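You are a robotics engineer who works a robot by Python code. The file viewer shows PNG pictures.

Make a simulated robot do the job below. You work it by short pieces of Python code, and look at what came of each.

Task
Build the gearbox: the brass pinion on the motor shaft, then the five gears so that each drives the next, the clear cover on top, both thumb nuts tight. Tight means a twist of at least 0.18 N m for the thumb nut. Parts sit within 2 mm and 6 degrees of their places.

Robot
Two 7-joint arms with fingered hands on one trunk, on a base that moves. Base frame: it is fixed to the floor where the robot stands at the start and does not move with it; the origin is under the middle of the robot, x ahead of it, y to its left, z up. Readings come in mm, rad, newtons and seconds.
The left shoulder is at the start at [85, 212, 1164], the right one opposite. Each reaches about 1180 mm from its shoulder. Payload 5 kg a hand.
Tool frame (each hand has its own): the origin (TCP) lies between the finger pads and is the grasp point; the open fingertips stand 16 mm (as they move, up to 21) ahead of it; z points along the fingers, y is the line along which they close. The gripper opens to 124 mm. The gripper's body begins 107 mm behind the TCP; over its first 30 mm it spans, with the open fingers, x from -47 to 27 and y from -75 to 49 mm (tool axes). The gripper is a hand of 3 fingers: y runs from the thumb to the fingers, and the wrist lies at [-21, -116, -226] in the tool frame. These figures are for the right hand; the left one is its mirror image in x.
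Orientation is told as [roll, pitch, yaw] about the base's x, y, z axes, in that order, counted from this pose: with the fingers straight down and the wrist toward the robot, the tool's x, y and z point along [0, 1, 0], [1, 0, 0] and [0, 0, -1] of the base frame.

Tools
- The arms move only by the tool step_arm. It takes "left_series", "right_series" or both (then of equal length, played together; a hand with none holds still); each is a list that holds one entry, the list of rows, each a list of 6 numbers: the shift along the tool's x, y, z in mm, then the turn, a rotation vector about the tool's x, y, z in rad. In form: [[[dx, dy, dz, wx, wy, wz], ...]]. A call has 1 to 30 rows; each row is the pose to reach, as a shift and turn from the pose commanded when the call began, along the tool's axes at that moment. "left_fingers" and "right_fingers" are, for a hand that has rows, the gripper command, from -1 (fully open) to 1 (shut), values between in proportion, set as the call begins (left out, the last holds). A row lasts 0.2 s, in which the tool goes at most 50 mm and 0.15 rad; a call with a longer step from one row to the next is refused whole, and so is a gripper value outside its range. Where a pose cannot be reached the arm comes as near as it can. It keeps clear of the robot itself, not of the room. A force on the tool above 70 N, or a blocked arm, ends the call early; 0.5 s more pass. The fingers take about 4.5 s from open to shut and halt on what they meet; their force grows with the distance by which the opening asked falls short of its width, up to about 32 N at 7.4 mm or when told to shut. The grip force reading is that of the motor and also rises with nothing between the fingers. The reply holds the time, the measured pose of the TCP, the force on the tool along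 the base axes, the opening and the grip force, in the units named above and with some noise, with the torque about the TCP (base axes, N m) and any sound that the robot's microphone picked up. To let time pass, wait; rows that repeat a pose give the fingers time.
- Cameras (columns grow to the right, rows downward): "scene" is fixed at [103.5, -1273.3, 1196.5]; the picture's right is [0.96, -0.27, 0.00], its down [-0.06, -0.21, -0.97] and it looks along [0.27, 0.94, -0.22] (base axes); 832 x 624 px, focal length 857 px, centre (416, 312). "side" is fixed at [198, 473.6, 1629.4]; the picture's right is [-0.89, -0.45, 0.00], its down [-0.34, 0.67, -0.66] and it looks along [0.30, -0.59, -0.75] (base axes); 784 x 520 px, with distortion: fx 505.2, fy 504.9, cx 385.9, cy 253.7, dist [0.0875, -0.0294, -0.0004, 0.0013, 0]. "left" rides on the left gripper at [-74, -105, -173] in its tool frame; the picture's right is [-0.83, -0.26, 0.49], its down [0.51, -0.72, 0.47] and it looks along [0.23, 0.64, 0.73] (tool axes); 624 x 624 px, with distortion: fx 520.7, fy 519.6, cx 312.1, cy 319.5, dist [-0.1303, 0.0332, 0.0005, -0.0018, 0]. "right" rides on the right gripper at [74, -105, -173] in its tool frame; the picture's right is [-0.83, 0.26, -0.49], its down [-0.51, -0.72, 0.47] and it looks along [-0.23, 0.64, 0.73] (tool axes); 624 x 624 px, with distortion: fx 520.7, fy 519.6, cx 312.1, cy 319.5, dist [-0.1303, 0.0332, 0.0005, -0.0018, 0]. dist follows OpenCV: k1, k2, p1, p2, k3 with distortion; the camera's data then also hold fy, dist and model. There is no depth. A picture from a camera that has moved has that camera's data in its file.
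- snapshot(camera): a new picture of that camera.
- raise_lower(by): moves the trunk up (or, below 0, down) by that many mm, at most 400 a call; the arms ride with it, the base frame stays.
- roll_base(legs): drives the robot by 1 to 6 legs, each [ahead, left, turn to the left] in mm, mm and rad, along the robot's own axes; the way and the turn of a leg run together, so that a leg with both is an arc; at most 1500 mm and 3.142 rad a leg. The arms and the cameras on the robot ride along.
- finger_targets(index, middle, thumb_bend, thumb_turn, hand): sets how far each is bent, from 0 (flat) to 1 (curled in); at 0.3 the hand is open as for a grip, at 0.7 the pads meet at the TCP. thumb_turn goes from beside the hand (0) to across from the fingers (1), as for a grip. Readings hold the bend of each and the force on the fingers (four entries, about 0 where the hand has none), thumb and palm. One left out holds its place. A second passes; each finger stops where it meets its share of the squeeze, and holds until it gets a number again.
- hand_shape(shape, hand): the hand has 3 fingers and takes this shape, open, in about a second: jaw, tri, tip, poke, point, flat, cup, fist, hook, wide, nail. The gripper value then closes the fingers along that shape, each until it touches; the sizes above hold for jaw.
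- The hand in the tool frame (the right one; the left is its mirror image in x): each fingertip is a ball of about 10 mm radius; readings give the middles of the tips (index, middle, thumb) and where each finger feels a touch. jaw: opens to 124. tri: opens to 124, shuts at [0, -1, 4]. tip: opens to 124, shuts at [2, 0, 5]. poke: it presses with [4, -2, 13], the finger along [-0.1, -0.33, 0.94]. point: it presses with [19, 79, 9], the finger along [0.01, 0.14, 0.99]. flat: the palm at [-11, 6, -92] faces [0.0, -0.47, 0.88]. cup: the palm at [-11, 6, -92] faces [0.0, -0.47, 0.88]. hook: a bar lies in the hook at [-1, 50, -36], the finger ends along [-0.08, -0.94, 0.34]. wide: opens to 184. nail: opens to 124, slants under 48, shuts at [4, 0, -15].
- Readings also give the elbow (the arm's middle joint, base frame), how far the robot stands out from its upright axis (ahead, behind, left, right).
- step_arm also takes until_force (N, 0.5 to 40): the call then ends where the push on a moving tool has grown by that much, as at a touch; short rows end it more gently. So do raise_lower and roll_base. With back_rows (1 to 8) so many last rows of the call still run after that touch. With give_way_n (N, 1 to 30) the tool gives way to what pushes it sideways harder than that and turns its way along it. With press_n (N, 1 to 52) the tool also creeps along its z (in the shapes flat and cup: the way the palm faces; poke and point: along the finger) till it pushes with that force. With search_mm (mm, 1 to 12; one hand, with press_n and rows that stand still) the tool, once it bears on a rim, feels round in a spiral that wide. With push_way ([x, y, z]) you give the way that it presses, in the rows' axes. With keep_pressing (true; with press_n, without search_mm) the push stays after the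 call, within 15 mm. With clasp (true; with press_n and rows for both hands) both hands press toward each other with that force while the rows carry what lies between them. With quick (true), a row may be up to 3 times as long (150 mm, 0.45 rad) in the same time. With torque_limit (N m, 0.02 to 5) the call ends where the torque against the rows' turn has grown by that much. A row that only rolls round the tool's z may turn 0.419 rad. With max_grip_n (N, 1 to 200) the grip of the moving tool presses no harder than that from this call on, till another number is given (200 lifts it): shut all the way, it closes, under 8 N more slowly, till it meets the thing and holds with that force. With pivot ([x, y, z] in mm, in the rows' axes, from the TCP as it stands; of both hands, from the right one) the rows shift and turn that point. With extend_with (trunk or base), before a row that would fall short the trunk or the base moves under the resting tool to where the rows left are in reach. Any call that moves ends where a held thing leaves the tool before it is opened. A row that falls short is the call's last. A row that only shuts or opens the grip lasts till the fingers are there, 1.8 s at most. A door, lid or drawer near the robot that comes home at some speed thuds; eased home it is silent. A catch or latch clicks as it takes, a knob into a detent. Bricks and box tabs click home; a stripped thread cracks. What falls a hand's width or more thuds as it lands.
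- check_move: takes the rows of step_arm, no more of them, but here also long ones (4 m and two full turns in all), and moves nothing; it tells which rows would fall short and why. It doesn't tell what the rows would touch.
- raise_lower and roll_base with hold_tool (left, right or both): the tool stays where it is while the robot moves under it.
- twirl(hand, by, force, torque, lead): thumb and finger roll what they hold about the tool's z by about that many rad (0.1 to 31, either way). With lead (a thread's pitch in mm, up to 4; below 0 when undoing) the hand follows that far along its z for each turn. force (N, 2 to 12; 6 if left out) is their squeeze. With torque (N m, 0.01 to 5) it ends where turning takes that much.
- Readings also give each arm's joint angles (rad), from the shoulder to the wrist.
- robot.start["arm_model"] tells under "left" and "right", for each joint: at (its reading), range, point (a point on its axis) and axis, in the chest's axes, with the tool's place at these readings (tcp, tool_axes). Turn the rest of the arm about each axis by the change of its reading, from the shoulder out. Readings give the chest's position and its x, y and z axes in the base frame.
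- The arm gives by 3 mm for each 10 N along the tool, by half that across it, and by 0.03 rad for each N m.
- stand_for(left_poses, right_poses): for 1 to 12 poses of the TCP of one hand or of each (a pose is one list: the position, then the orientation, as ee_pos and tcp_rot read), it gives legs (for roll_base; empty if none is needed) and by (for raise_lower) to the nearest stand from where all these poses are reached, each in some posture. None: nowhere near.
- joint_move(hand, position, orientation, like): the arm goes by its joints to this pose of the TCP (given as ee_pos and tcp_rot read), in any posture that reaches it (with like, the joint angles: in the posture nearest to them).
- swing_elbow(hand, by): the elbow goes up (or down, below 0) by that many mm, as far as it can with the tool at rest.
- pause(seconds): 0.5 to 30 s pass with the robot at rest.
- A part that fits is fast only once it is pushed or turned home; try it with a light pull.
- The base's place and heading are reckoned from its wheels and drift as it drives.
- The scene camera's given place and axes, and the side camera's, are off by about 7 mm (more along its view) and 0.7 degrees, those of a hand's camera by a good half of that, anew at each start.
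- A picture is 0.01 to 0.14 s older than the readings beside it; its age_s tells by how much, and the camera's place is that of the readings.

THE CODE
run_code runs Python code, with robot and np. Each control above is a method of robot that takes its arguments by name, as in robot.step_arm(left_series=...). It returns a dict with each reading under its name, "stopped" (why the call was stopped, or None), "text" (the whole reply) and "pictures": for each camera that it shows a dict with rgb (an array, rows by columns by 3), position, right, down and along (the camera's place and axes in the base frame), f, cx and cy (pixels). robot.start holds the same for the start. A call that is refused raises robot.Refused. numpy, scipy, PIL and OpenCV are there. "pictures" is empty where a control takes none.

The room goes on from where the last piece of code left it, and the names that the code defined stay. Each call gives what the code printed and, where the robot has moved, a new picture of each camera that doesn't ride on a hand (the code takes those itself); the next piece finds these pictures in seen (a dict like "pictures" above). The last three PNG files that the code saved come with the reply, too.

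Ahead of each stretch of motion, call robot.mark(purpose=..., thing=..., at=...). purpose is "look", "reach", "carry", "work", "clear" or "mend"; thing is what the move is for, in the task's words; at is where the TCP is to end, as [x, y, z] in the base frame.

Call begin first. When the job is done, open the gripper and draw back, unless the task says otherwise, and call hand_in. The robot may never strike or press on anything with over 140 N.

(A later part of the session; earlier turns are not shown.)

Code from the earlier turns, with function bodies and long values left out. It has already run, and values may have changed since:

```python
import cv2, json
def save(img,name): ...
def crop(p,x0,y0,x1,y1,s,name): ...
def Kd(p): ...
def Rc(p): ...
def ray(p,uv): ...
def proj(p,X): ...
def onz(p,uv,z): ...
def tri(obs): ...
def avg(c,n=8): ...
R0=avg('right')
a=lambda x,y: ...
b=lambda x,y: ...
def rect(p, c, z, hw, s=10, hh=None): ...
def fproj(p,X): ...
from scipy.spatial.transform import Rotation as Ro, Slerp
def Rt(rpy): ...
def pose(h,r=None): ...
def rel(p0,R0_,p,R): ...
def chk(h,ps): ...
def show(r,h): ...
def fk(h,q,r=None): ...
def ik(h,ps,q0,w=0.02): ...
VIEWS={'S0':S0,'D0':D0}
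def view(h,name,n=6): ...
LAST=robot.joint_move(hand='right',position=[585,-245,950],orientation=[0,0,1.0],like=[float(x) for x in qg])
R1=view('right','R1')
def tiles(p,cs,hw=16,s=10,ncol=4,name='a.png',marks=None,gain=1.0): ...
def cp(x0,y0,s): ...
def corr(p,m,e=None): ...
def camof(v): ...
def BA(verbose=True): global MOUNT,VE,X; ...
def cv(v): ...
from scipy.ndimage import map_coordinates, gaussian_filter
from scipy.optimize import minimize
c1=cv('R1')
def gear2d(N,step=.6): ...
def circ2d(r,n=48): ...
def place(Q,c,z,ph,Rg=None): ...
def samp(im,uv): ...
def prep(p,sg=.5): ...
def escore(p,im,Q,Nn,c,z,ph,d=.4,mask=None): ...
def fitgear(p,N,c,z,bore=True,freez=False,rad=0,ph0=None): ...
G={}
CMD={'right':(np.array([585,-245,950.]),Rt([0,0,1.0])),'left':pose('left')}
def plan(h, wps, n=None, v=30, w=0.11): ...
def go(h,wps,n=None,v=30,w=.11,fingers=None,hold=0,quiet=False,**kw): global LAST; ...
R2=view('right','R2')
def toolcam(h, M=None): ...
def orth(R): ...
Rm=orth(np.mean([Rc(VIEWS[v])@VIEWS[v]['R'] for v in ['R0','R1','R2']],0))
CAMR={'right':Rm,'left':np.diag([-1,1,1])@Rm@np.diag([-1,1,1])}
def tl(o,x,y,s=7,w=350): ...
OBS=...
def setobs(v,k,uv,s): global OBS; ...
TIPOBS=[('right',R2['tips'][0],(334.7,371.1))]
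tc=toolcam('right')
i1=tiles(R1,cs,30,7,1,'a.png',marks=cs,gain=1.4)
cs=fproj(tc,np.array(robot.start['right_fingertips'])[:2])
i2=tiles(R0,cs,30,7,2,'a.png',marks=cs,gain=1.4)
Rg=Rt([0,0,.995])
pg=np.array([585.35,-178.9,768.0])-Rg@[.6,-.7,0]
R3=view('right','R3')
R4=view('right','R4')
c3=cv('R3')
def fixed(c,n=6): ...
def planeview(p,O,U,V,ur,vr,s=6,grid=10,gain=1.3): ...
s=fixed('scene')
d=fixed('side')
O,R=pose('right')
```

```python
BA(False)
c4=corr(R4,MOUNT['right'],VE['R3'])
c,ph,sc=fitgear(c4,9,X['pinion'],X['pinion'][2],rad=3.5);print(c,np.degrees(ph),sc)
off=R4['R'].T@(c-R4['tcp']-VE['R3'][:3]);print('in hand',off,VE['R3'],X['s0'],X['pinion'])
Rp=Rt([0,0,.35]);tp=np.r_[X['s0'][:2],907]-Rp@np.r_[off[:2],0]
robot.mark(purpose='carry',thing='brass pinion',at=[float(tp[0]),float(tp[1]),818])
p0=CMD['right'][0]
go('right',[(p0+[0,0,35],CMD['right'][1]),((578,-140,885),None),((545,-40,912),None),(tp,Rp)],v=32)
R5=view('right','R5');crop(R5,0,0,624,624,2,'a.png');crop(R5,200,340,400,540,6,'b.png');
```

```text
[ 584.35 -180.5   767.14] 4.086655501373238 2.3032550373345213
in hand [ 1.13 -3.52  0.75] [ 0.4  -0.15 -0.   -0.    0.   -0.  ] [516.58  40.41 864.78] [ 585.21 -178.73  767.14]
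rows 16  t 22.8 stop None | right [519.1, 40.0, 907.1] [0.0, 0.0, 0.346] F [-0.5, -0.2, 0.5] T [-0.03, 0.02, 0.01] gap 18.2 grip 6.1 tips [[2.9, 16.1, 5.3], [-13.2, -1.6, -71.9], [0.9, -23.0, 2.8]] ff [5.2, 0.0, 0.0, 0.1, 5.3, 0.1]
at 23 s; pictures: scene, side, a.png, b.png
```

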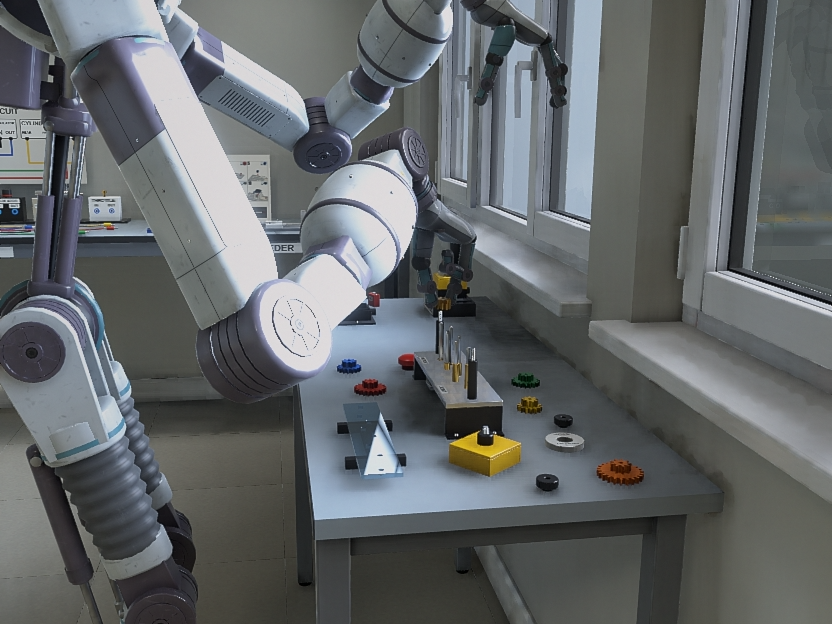

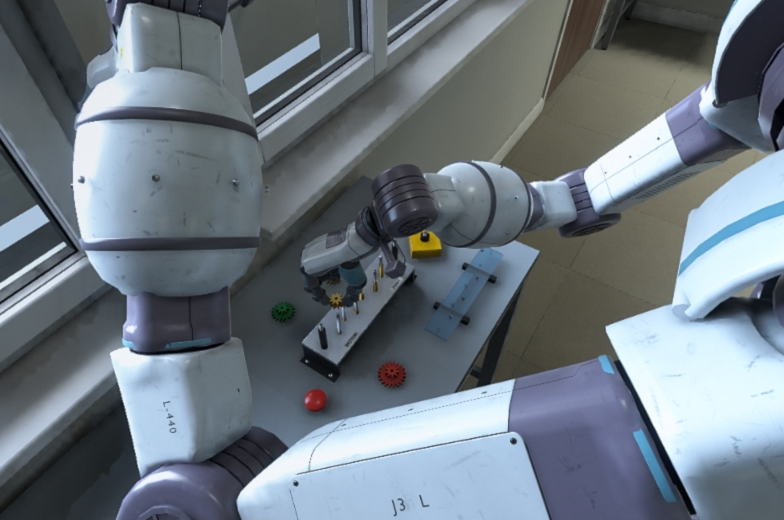

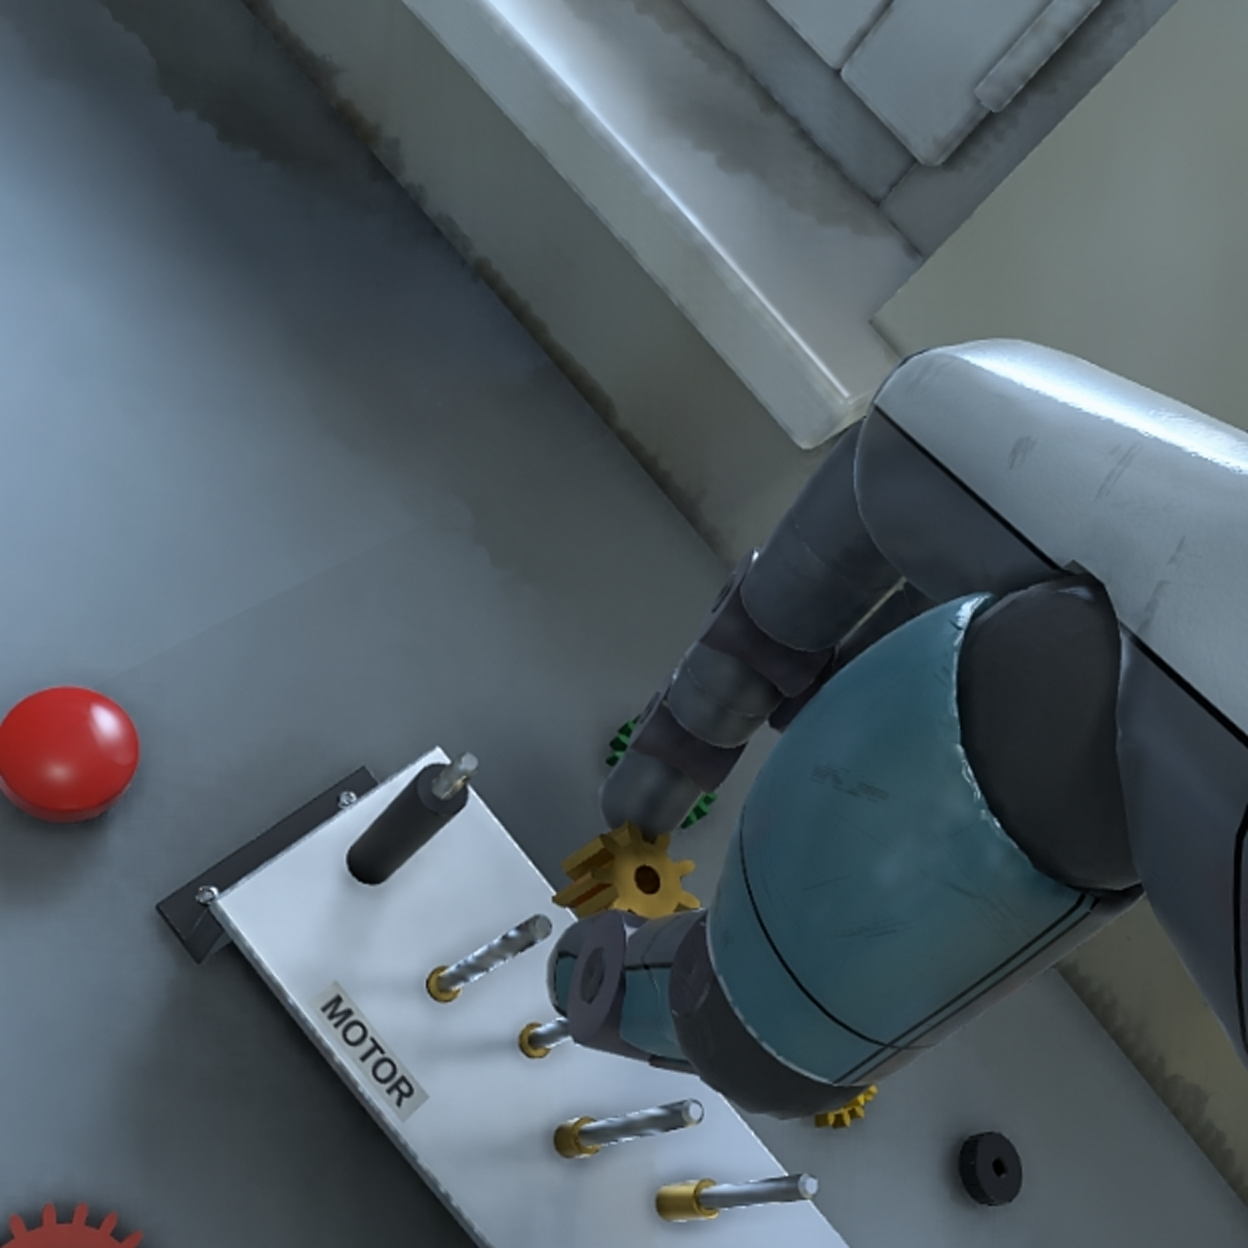

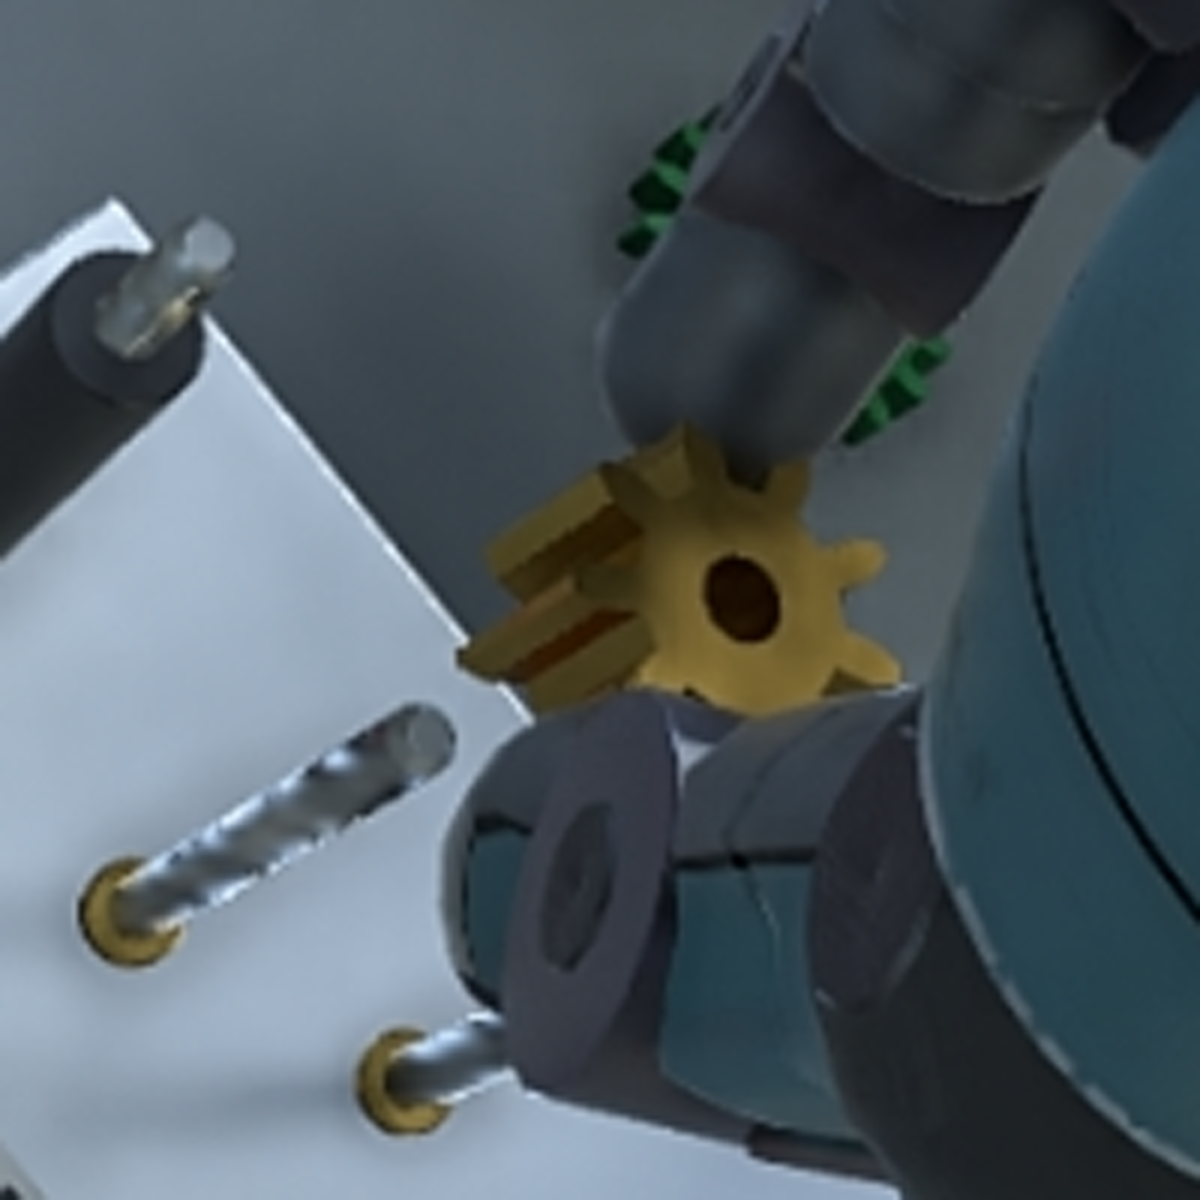

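```python
def polymask(P_):
    m=np.zeros((800,800),np.uint8);cv2.fillPoly(m,[np.round((P_*10+400)*16).astype(np.int32)],1,shift=4);return m
def mkmodel(prisms,bore=3.25):
    E=[];Tn=[];PM=[]
    for N,zt,zb in prisms:
        Q,Nn,P_=gear2d(N,.5) if isinstance(N,int) else circ2d(N,120)
        PM.append((cv2.erode(polymask(P_),np.ones((3,3),np.uint8)),zt,zb))
        t=np.c_[-Nn[:,1],Nn[:,0],np.zeros(len(Q))]
        for z in (zt,zb): E.append(np.c_[Q,np.full(len(Q),z)]);Tn.append(t)
        if isinstance(N,int):
            for j in (2,3):
                for z in np.arange(zb+.5,zt,.7):
                    q=P_[j::6];E.append(np.c_[q,np.full(len(q),z)]);Tn.append(np.tile([0,0,1.],(len(q),1)))
    Q,Nn,_=circ2d(bore);E.append(np.c_[Q,np.zeros(len(Q))]);Tn.append(np.c_[-Nn[:,1],Nn[:,0],np.zeros(len(Q))])
    return np.vstack(E),np.vstack(Tn),PM
def visible(model,camg):
    E,Tn,PM=model;d=camg-E;d/=np.linalg.norm(d,axis=1)[:,None];vis=np.ones(len(E),bool)
    for t in np.arange(.4,45,.3):
        Y=E+d*t;ij=np.clip((Y[:,:2]*10+400).round().astype(int),0,799)
        for m,zt,zb in PM: vis&=~((m[ij[:,1],ij[:,0]]>0)&(Y[:,2]<zt)&(Y[:,2]>zb))
    return vis
HUE=dict(pinion=(12,32),yellow=(15,35),orange=(3,20),red=(170,8),green=(55,88),blue=(105,125))
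def colmask(p,k,dil=2):
    hsv=cv2.cvtColor(p['rgb'],cv2.COLOR_RGB2HSV);lo,hi=HUE[k];h=hsv[...,0]
    m=((h>=lo)&(h<=hi) if lo<hi else (h>=lo)|(h<=hi))&(hsv[...,1]>(140 if k=='blue' else 105))
    return cv2.dilate(m.astype(np.uint8),np.ones((2*dil+1,)*2,np.uint8)) if dil else m.astype(np.uint8)
def fit6(p,model,c,ph,mask=None,tilt=(0,0),free=(1,1,1,1,1,1),zprior=None,sgs=(1.5,.8,.5)):
    # c: top centre (base), ph: phase about z, tilt: rotvec x,y (base)
    E,Tn,PM=model;c=np.array(c,float);vd=c-p['position'];vd/=abs(vd[2])
    def un(x): return c+[x[0],x[1],0]-vd*x[2]*4,Ro.from_rotvec([tilt[0]+x[3]/12,tilt[1]+x[4]/12,0]).as_matrix()@Ro.from_rotvec([0,0,ph+x[5]/15]).as_matrix()
    x=np.zeros(6);fr=np.array(free,bool)
    for sg in sgs:
        im=prep(p,sg);cc,R=un(x);vis=visible(model,R.T@(p['position']-cc))
        uv=fproj(p,E@R.T+cc);ij=np.clip(uv.round().astype(int),0,[p['rgb'].shape[1]-1,p['rgb'].shape[0]-1])
        if mask is not None: vis&=mask[ij[:,1],ij[:,0]]>0
        e=E[vis];t=fproj(p,(e+Tn[vis]*.1)@R.T+cc)-uv[vis];w=np.linalg.norm(t,axis=1);n=np.c_[-t[:,1],t[:,0]]/w[:,None]*max(sg,.7);w/=w.sum()
        def f(y):
            z=x.copy();z[fr]=y;cc,R=un(z);u=fproj(p,e@R.T+cc)
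            g=(np.linalg.norm(samp(im,u+n)-samp(im,u-n),axis=1)**.7*w).sum()
            return -np.log(g)+(0 if zprior is None else .002*((cc[2]-zprior[0])/zprior[1])**2)
        y=x[fr];s=minimize(f,y,method='Nelder-Mead',options=dict(initial_simplex=np.vstack([y,y+np.eye(len(y))*.4*sg]),xatol=.005,fatol=1e-6,maxiter=1500));x[fr]=s.x
    cc,R=un(x)
    return dict(c=cc,R=R,ph=ph+x[5]/15,tilt=np.array([tilt[0]+x[3]/12,tilt[1]+x[4]/12]),score=np.exp(-s.fun),uv=fproj(p,e@R.T+cc))
def pf(f,h=None): print('c',f['c'],'ph',round(np.degrees(f['ph']),1),'tilt deg',np.degrees(f['tilt']),'sc',round(f['score'],3),'' if h is None else ('bottom',f['c']-h*f['R'][:,2]))
c3=cv('R3')
for h in (14,15,15.5,16,17):
    print(h,end=' ');pf(fit6(c3,mkmodel([(9,0,-h)]),X['pinion'],np.radians(37),colmask(c3,'pinion'),free=(1,1,0,1,1,1)))
f3=fit6(c3,mkmodel([(9,0,-16)]),X['pinion'],np.radians(37),colmask(c3,'pinion'));pf(f3)
c5=cv('R5');ks=['postM','s0','s2','s3','cNL','nutB'];cs=[fproj(c5,X[k])[0] for k in ks]
tiles(c5,cs,20,8,3,'a.png',marks=cs,gain=1.2)
tiles(c3,[(311,437)],45,10,1,'b.png',marks=f3['uv'],gain=1.4);
```

```text
14 c [ 585.13 -178.71  767.14] ph 36.6 tilt deg [-1.52  2.58] sc 1.424 
15 c [ 585.19 -178.71  767.14] ph 36.7 tilt deg [-0.74  1.55] sc 1.486 
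15.5 c [ 585.22 -178.7   767.14] ph 36.7 tilt deg [-0.29  0.82] sc 1.483 
16 c [ 585.24 -178.71  767.14] ph 36.6 tilt deg [-0.06 -0.03] sc 1.471 
17 c [ 585.28 -178.72  767.14] ph 36.6 tilt deg [ 0.84 -2.07] sc 1.451 
c [ 588.28 -177.55  762.65] ph 36.9 tilt deg [-0.1   0.67] sc 1.576
at 23 s; pictures: a.png, b.png
```

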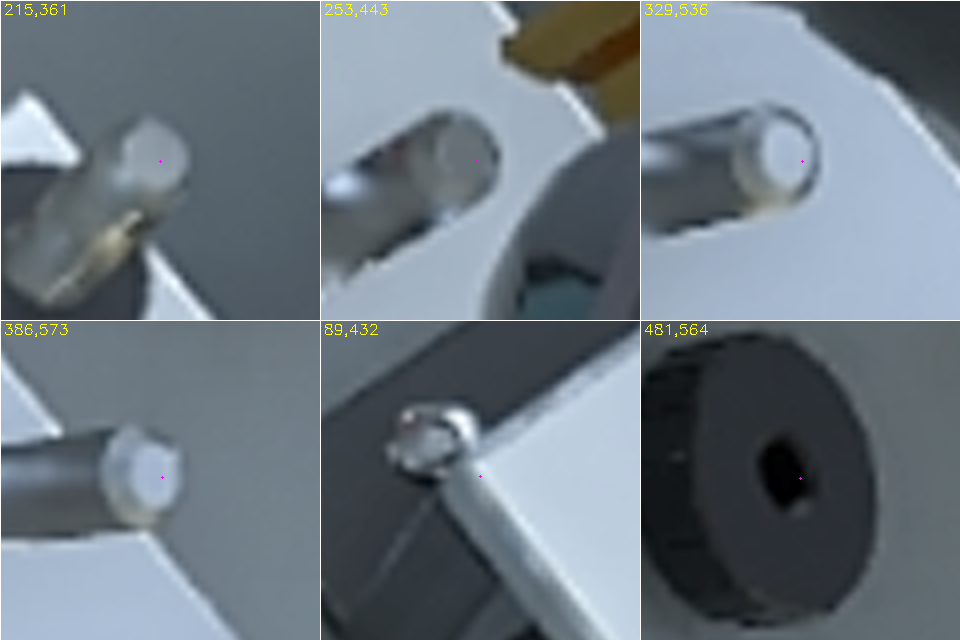

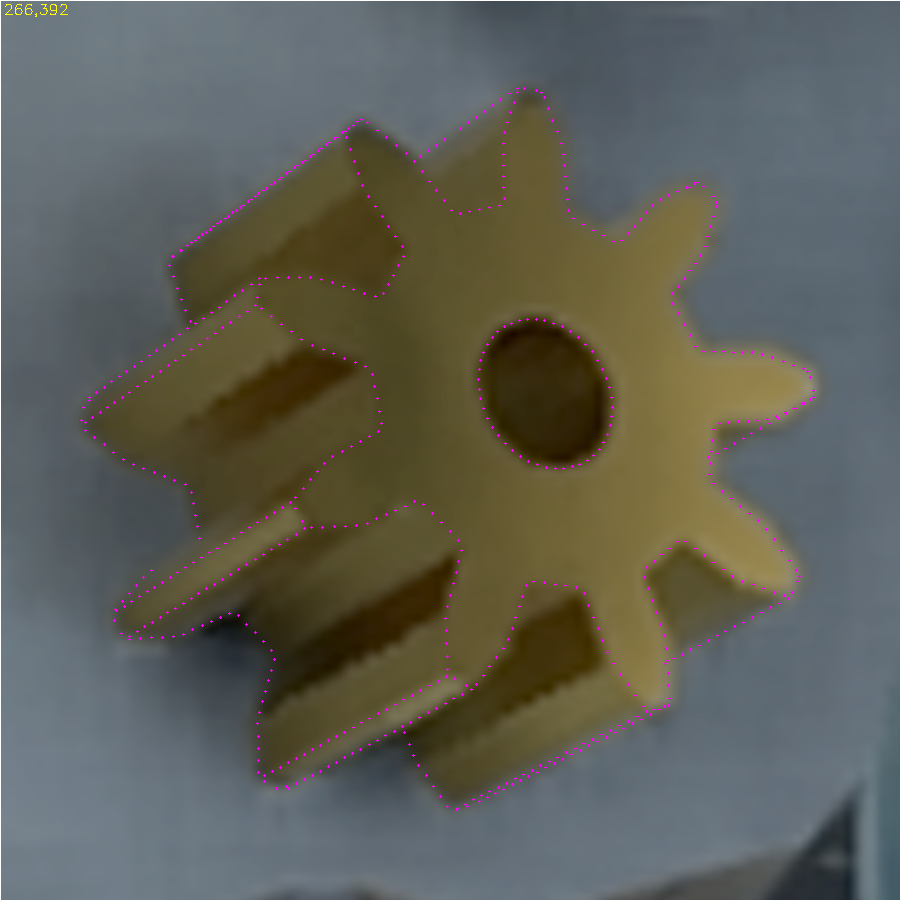

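```python
for k,o,x,y,sg in [('postM',(215,361),153,155,.4),('s0',(253,443),464,155,.35),('s2',(329,536),785,153,.3),('s3',(386,573),153,476,.3),('cNL',(89,432),468,465,.8),('nutB',(481,564),787,474,.4)]: setobs('R5',k,tl(o,x,y,8,320),sg)
BA()
TP=np.array([2.9,2.5,1.6,1.5,.6,0.,3.25])
def gear2d(N,step=.6):
    rp=N*1.25;rr=rp-TP[0];rt=rp+TP[1];P_=[];r0=np.sqrt(rr**2-TP[2]**2)
    for i in range(N):
        t=2*np.pi*i/N;c,s=np.cos(t),np.sin(t)
        for r,w in [(r0,-TP[2]),(rp+TP[5],-TP[3]),(rt,-TP[4]),(rt,TP[4]),(rp+TP[5],TP[3]),(r0,TP[2])]: P_.append((r*c-w*s,r*s+w*c))
    P_=np.array(P_);Q=[];Nn=[]
    for j_,(p,q) in enumerate(zip(P_,np.roll(P_,-1,0))):
        L=np.linalg.norm(q-p);n=[5,5,2,5,5,5][j_%6]
        for j in range(n): Q.append(p+(q-p)*(j+.5)/n);Nn.append([(q-p)[1]/L,-(q-p)[0]/L])
    return np.array(Q),np.array(Nn),P_
sets=[]
for v,k in [('R3','pinion'),('R2','pinion'),('R3','yellow'),('R2','yellow')]:
    p=cv(v);c,ph,_=fitgear(p,9,X[k],X[k][2],rad=.7);sets.append((p,gaussian_filter(p['rgb'].astype(float),(.5,.5,0)),c,ph))
def fo(t):
    TP[:]=t;Q,Nn,_=gear2d(9);q,n,_=circ2d(t[6]);Q=np.r_[Q,q];Nn=np.r_[Nn,n]
    return -sum(escore(p,im,Q,Nn,c,c[2],ph,d=.3) for p,im,c,ph in sets)
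t0=TP.copy();s=minimize(fo,t0,method='Nelder-Mead',options=dict(initial_simplex=np.vstack([t0,t0-np.eye(7)*.15]),maxiter=900));TP[:]=s.x;print(TP)
MP=mkmodel([(9,0,-16)],TP[6])
c3=cv('R3');pf(fit6(c3,MP,X['pinion'],np.radians(37),colmask(c3,'pinion')),16)
c5=cv('R5');print('VE',VE['R3'],VE['R5'])
zt=R4['tcp'][2]+VE['R3'][2]-X['pinion'][2]+.5
z=R5['tcp'][2]+VE['R5'][2]-zt;print(zt,z)
c,ph,_=fitgear(c5,9,onz(c5,(323.3,439.3),z),z,rad=.7)
f=fit6(c5,MP,c,ph,colmask(c5,'pinion'));pf(f,16)
f=fit6(c5,MP,c,ph,colmask(c5,'pinion'),free=(1,1,0,1,1,1));pf(f,16);print(X['s0'],CMD['right'][0])
tiles(c5,[(311,437)],45,10,1,'b.png',marks=f['uv'],gain=1.4);
```

```text
cost 22.83571614926216
scene [ 0.83  3.96 -4.75 -2.47  2.08  9.37]
side [ 0.09 -1.56  1.    3.4  -0.2  -0.2 ]
left [ 0.78  1.35 -2.87  1.84 -1.48 -0.57]
right [-1.33 -1.48  2.41 -0.44 -1.53 -1.19]
blue [389.12 180.28 769.09]
cFR [ 540.53 -184.18  799.42]
cNL [487.35 100.5  799.39]
cNR [ 457.96 -177.17  799.39]
cov1 [332.51 -55.03 769.19]
cov2 [383.92 -59.67 769.18]
cov3 [ 354.41 -330.15  769.14]
cov4 [ 304.07 -323.45  769.18]
green [665.02  25.55 769.03]
nutA [ 524.65 -378.49  765.14]
nutB [ 638.42 -180.29  765.1 ]
orange [ 632.05 -364.71  769.09]
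pinion [ 585.73 -178.43  766.39]
postJ [ 501.24 -164.02  873.84]
postM [527.35  80.3  873.85]
red [398.92  52.85 769.09]
s0 [516.86  40.9  864.15]
s1 [524.48  10.04 864.19]
s2 [510.92 -14.86 864.13]
s3 [518.23 -50.22 864.23]
s4 [503.31 -80.62 864.21]
s5 [ 510.17 -118.4   864.17]
yellow [ 618.99 -100.28  769.12]
[np.float64(31.79), np.float64(28.35), np.float64(36.1), np.float64(33.87), np.float64(38.39)]
[ 2.94  1.96  1.64  1.61  0.71 -0.32  3.13]
c [ 585.21 -178.64  767.16] ph 36.9 tilt deg [ 0.25 -0.11] sc 1.596 ('bottom', array([ 585.24, -178.57,  751.16]))
VE [ 0.4  -0.11 -0.07 -0.    0.   -0.  ] [ 0.05 -0.1   0.08 -0.   -0.    0.  ]
1.9420652029115217 905.2370840499941
c [518.47  37.29 905.42] ph 12.9 tilt deg [0.54 3.78] sc 1.857 ('bottom', array([517.42,  37.44, 889.46]))
c [518.6   37.25 905.24] ph 12.9 tilt deg [0.51 3.77] sc 1.856 ('bottom', array([517.55,  37.39, 889.27]))
[516.86  40.9  864.15] [520.28  40.56 907.  ]
at 23 s; pictures: b.png
```

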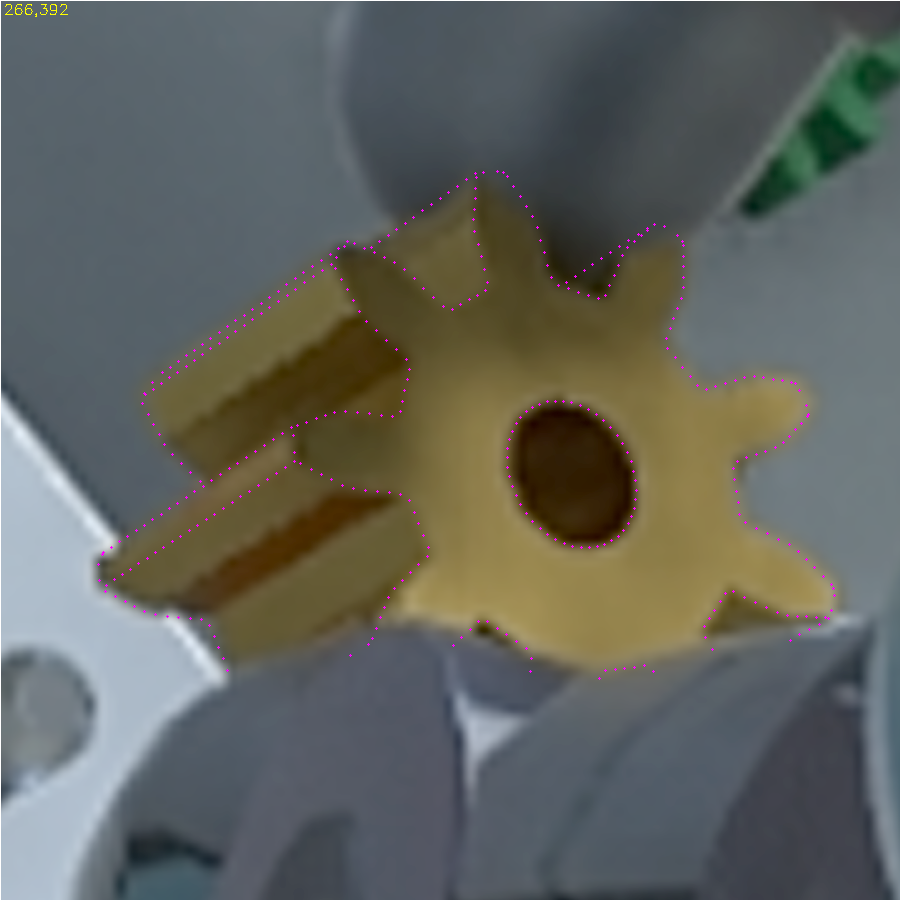

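```python
def aim(h,f,hh,target,dph=0):
    # new command so that the held part is level with its bottom centre at target
    p0,R0_=CMD[h];bot=f['c']-hh*f['R'][:,2]
    E=Ro.from_rotvec([0,0,dph]).as_matrix()@Ro.from_rotvec([-f['tilt'][0],-f['tilt'][1],0]).as_matrix()
    return np.array(target)+E@(p0-bot),E@R0_
p,R=aim('right',f,16,X['s0']+[0,0,4]);print(p)
go('right',[(p,R)],n=5)
R6=view('right','R6');c6=cv('R6')
ks=['postM','s2','s3','cNL'];cs=[fproj(c6,X[k])[0] for k in ks];print(cs)
f6=fit6(c6,MP,X['s0']+[0,0,20],f['ph'],colmask(c6,'pinion'));pf(f6,16)
tiles(c6,cs,20,8,4,'b.png',marks=cs,gain=1.2);crop(R6,100,300,500,624,3,'a.png')
tiles(c6,[(311,437)],45,10,1,'c.png',marks=f6['uv'],gain=1.4);
```

```text
[518.43  44.23 885.99]
rows 5  t 24.1 stop None | right [518.7, 44.2, 886.6] [-0.029, -0.052, 0.346] F [0.0, -0.8, -0.8] T [0.03, 0.03, 0.01] gap 17.9 grip 6.3 tips [[2.9, 16.1, 5.3], [-13.2, -1.6, -71.9], [0.9, -23.0, 2.8]] ff [5.3, 0.0, 0.1, 0.1, 5.3, 0.0]
[array([260.7 , 366.91]), array([380.45, 554.03]), array([439.28, 593.47]), array([115.45, 446.45])]
c [517.08  41.35 883.44] ph 13.0 tilt deg [-0.21 -0.26] sc 2.17 ('bottom', array([517.15,  41.29, 867.44]))
at 24 s; pictures: scene, side, b.png, a.png, c.png
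```

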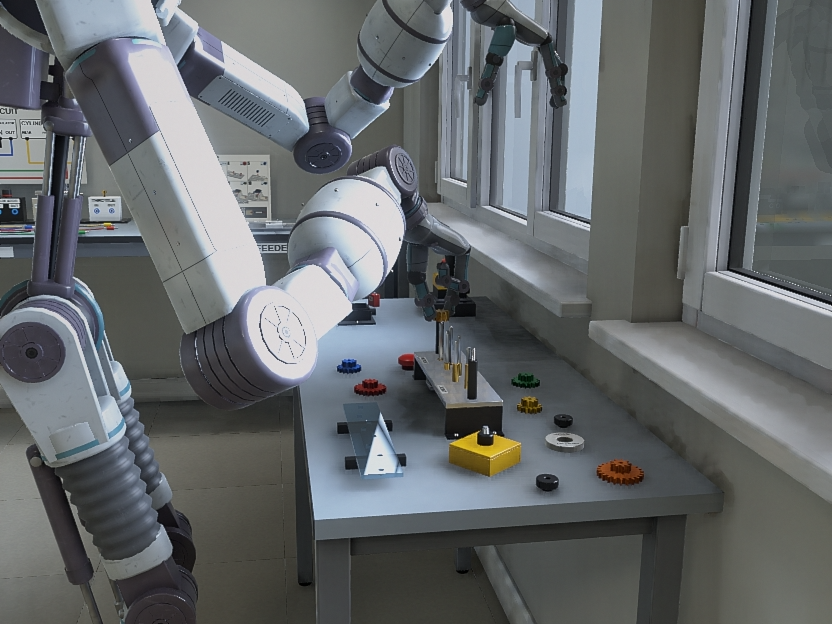

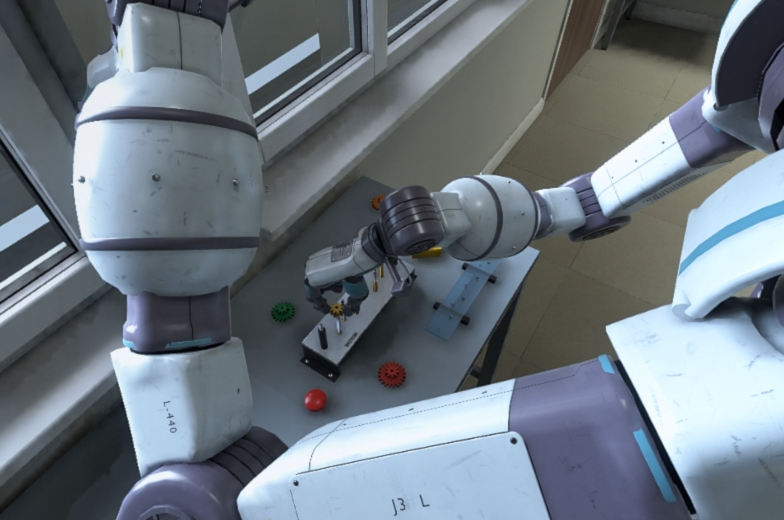

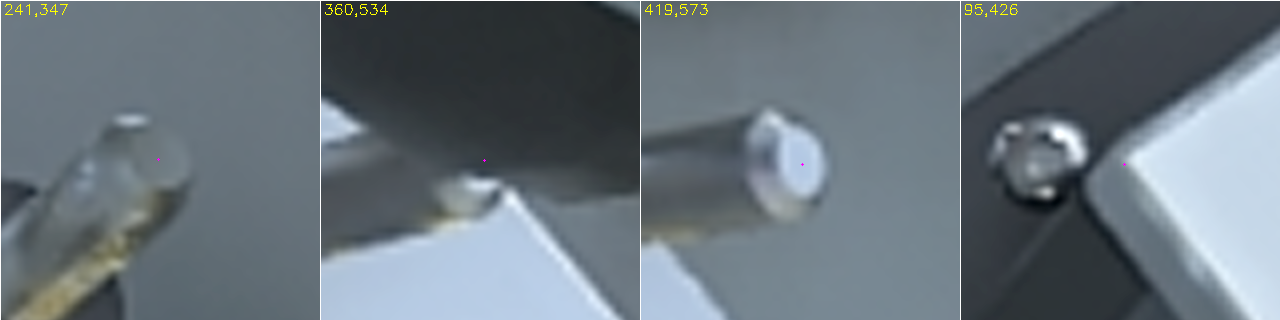

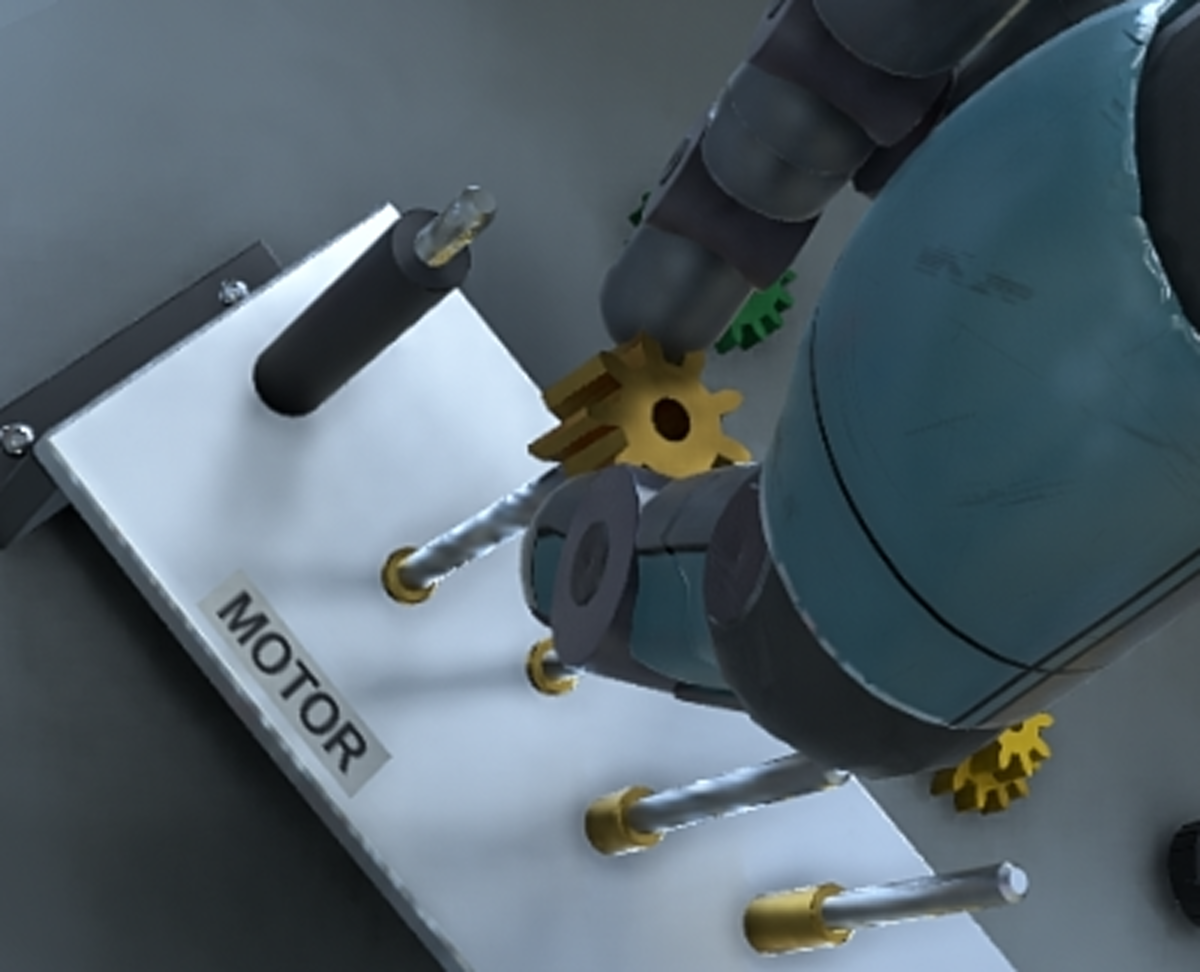

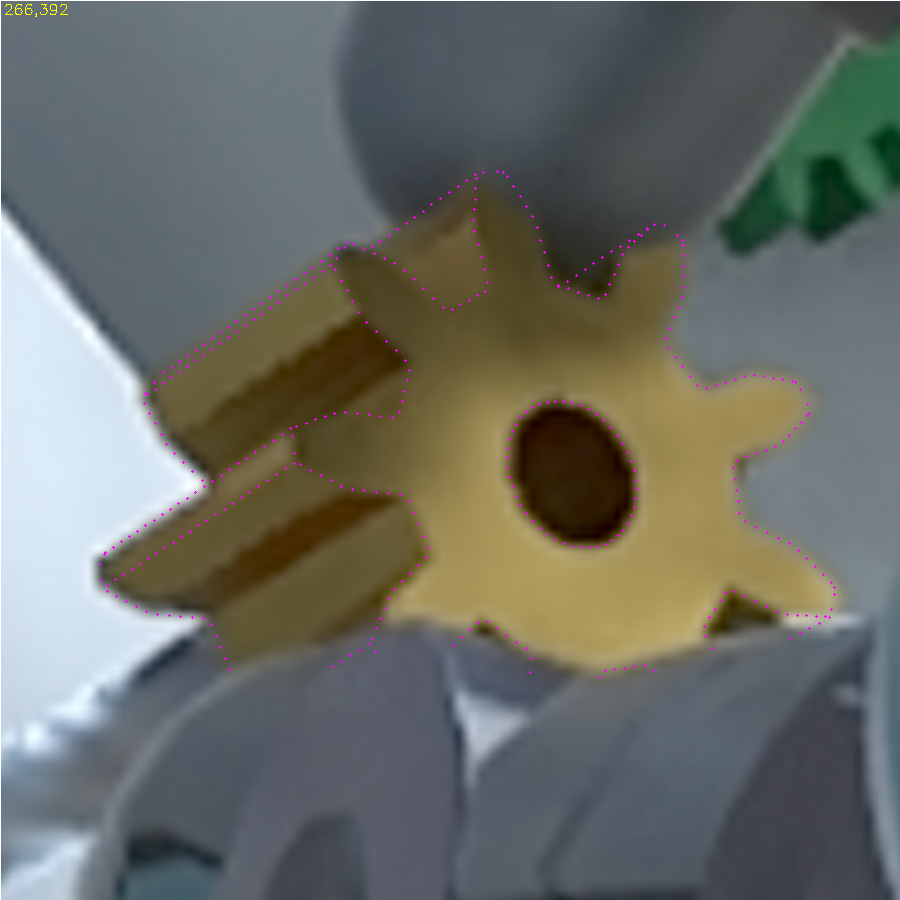

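```python
def down(h,steps,dxy=(0,0),quiet=False,**kw):
    global LAST
    p0,R0_=CMD[h];zs=np.cumsum(steps)
    ps=[p0+[dxy[0]*min(1,(i+1)/2),dxy[1]*min(1,(i+1)/2),-z] for i,z in enumerate(zs)]
    if 'fingers' in kw: kw[h+'_fingers']=kw.pop('fingers')
    LAST=robot.step_arm(**{h+'_series':[[rel(p0,R0_,p,R0_) for p in ps]]},**kw)
    CMD[h]=(ps[-1],R0_) if not LAST['stopped'] and 'press_n' not in kw else (np.r_[ps[-1][:2],pose(h)[0][2]],R0_)
    show(LAST,h);print(' mean',LAST.get(h+'_mean force'),[l for l in LAST['text'].split('\n') if not l.startswith(('left_','right_','time','trunk','robot x','stands','chest','right joints','left joints'))])
    return LAST
down('right',[1.5,1,1,1,1,1,1,1.5,2,2,3,3,3,3],(-.1,-.2),until_force=3)
p=view('right','R7');crop(p,100,300,500,624,3,'a.png');
```

```text
t 27.3 stop None | right [517.6, 43.9, 861.1] [-0.03, -0.053, 0.351] F [0.2, -0.1, 0.3] T [0.02, 0.04, 0.01] gap 17.9 grip 6.0 tips [[2.9, 16.1, 5.3], [-13.2, -1.6, -71.9], [0.9, -23.0, 2.8]] ff [5.3, 0.0, 0.0, 0.0, 5.4, 0.0]
 mean None []
at 27 s; pictures: scene, side, a.png
```

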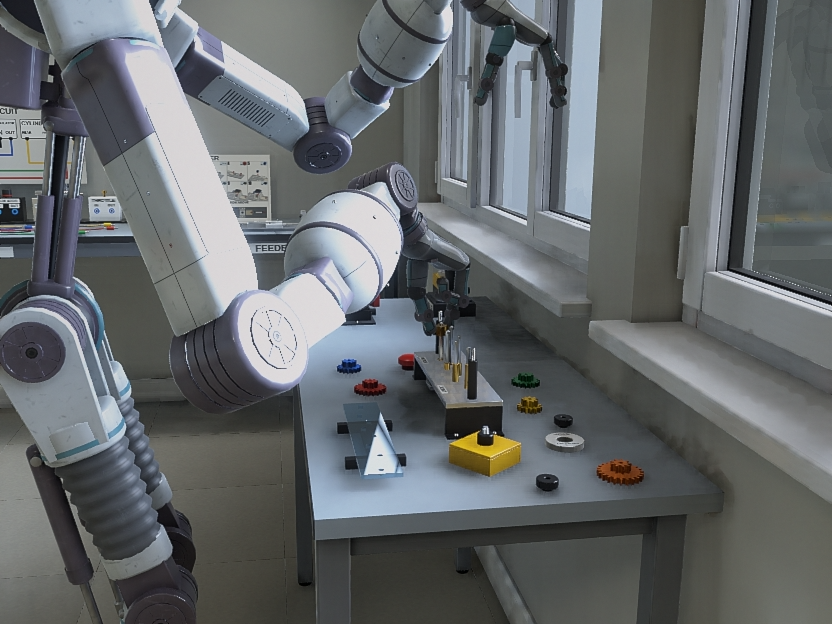

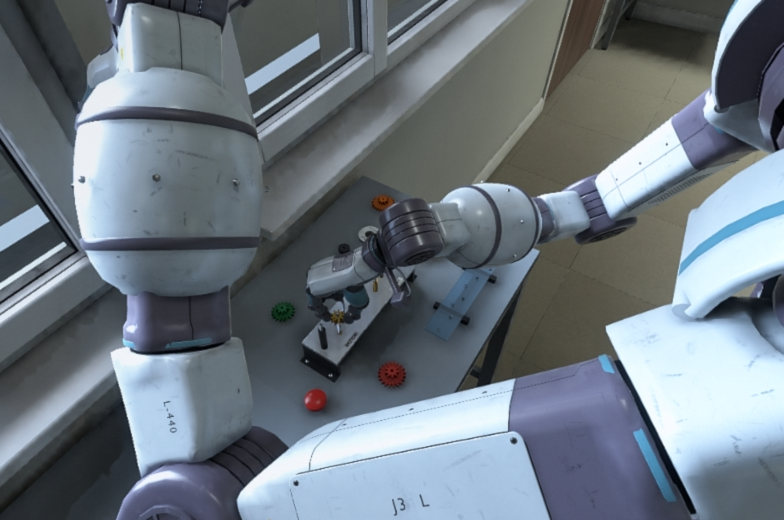

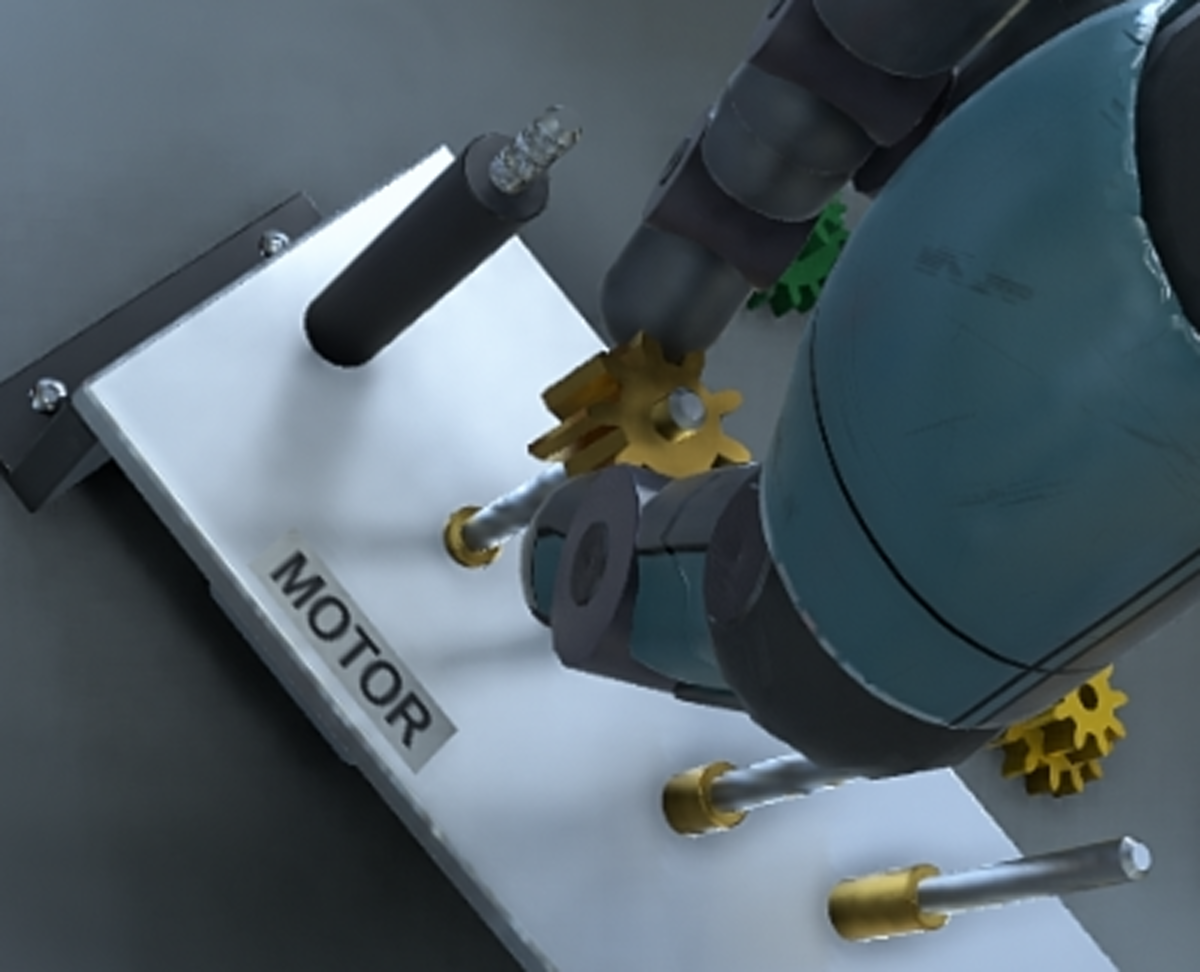

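```python
down('right',[3,4,5,5,4,3,2]+[1.3]*12,until_force=3)
p=view('right','R8');crop(p,100,300,500,624,3,'a.png');print(LAST.get('right_touch'),CMD['right'][0])
```

```text
t 31.8 stop stopped in row 19 (right hand): the force on the tool changed by as much as was asked; the commanded pose now lies on the row's line, as far along as the tool got | right [517.4, 44.0, 821.1] [-0.028, -0.053, 0.351] F [-0.1, -0.1, 0.3] T [0.06, 0.02, 0.03] gap 19.8 grip 11.0 tips [[3.0, 15.1, 5.0], [-13.2, -1.6, -71.9], [0.9, -23.0, 2.8]] ff [10.7, 2.1, 0.1, 0.1, 10.1, 0.0]
 mean None ["stopped in row 19 (right hand): the force on the tool changed by as much as was asked; the commanded pose now lies on the row's line, as far along as the tool got"]
[[2.5, 9.5, 4.4], [-4.4, 0.5, -42.4], [-0.2, -14.2, 3.1]] [518.33  44.03 821.1 ]
at 32 s; pictures: scene, side, a.png
```

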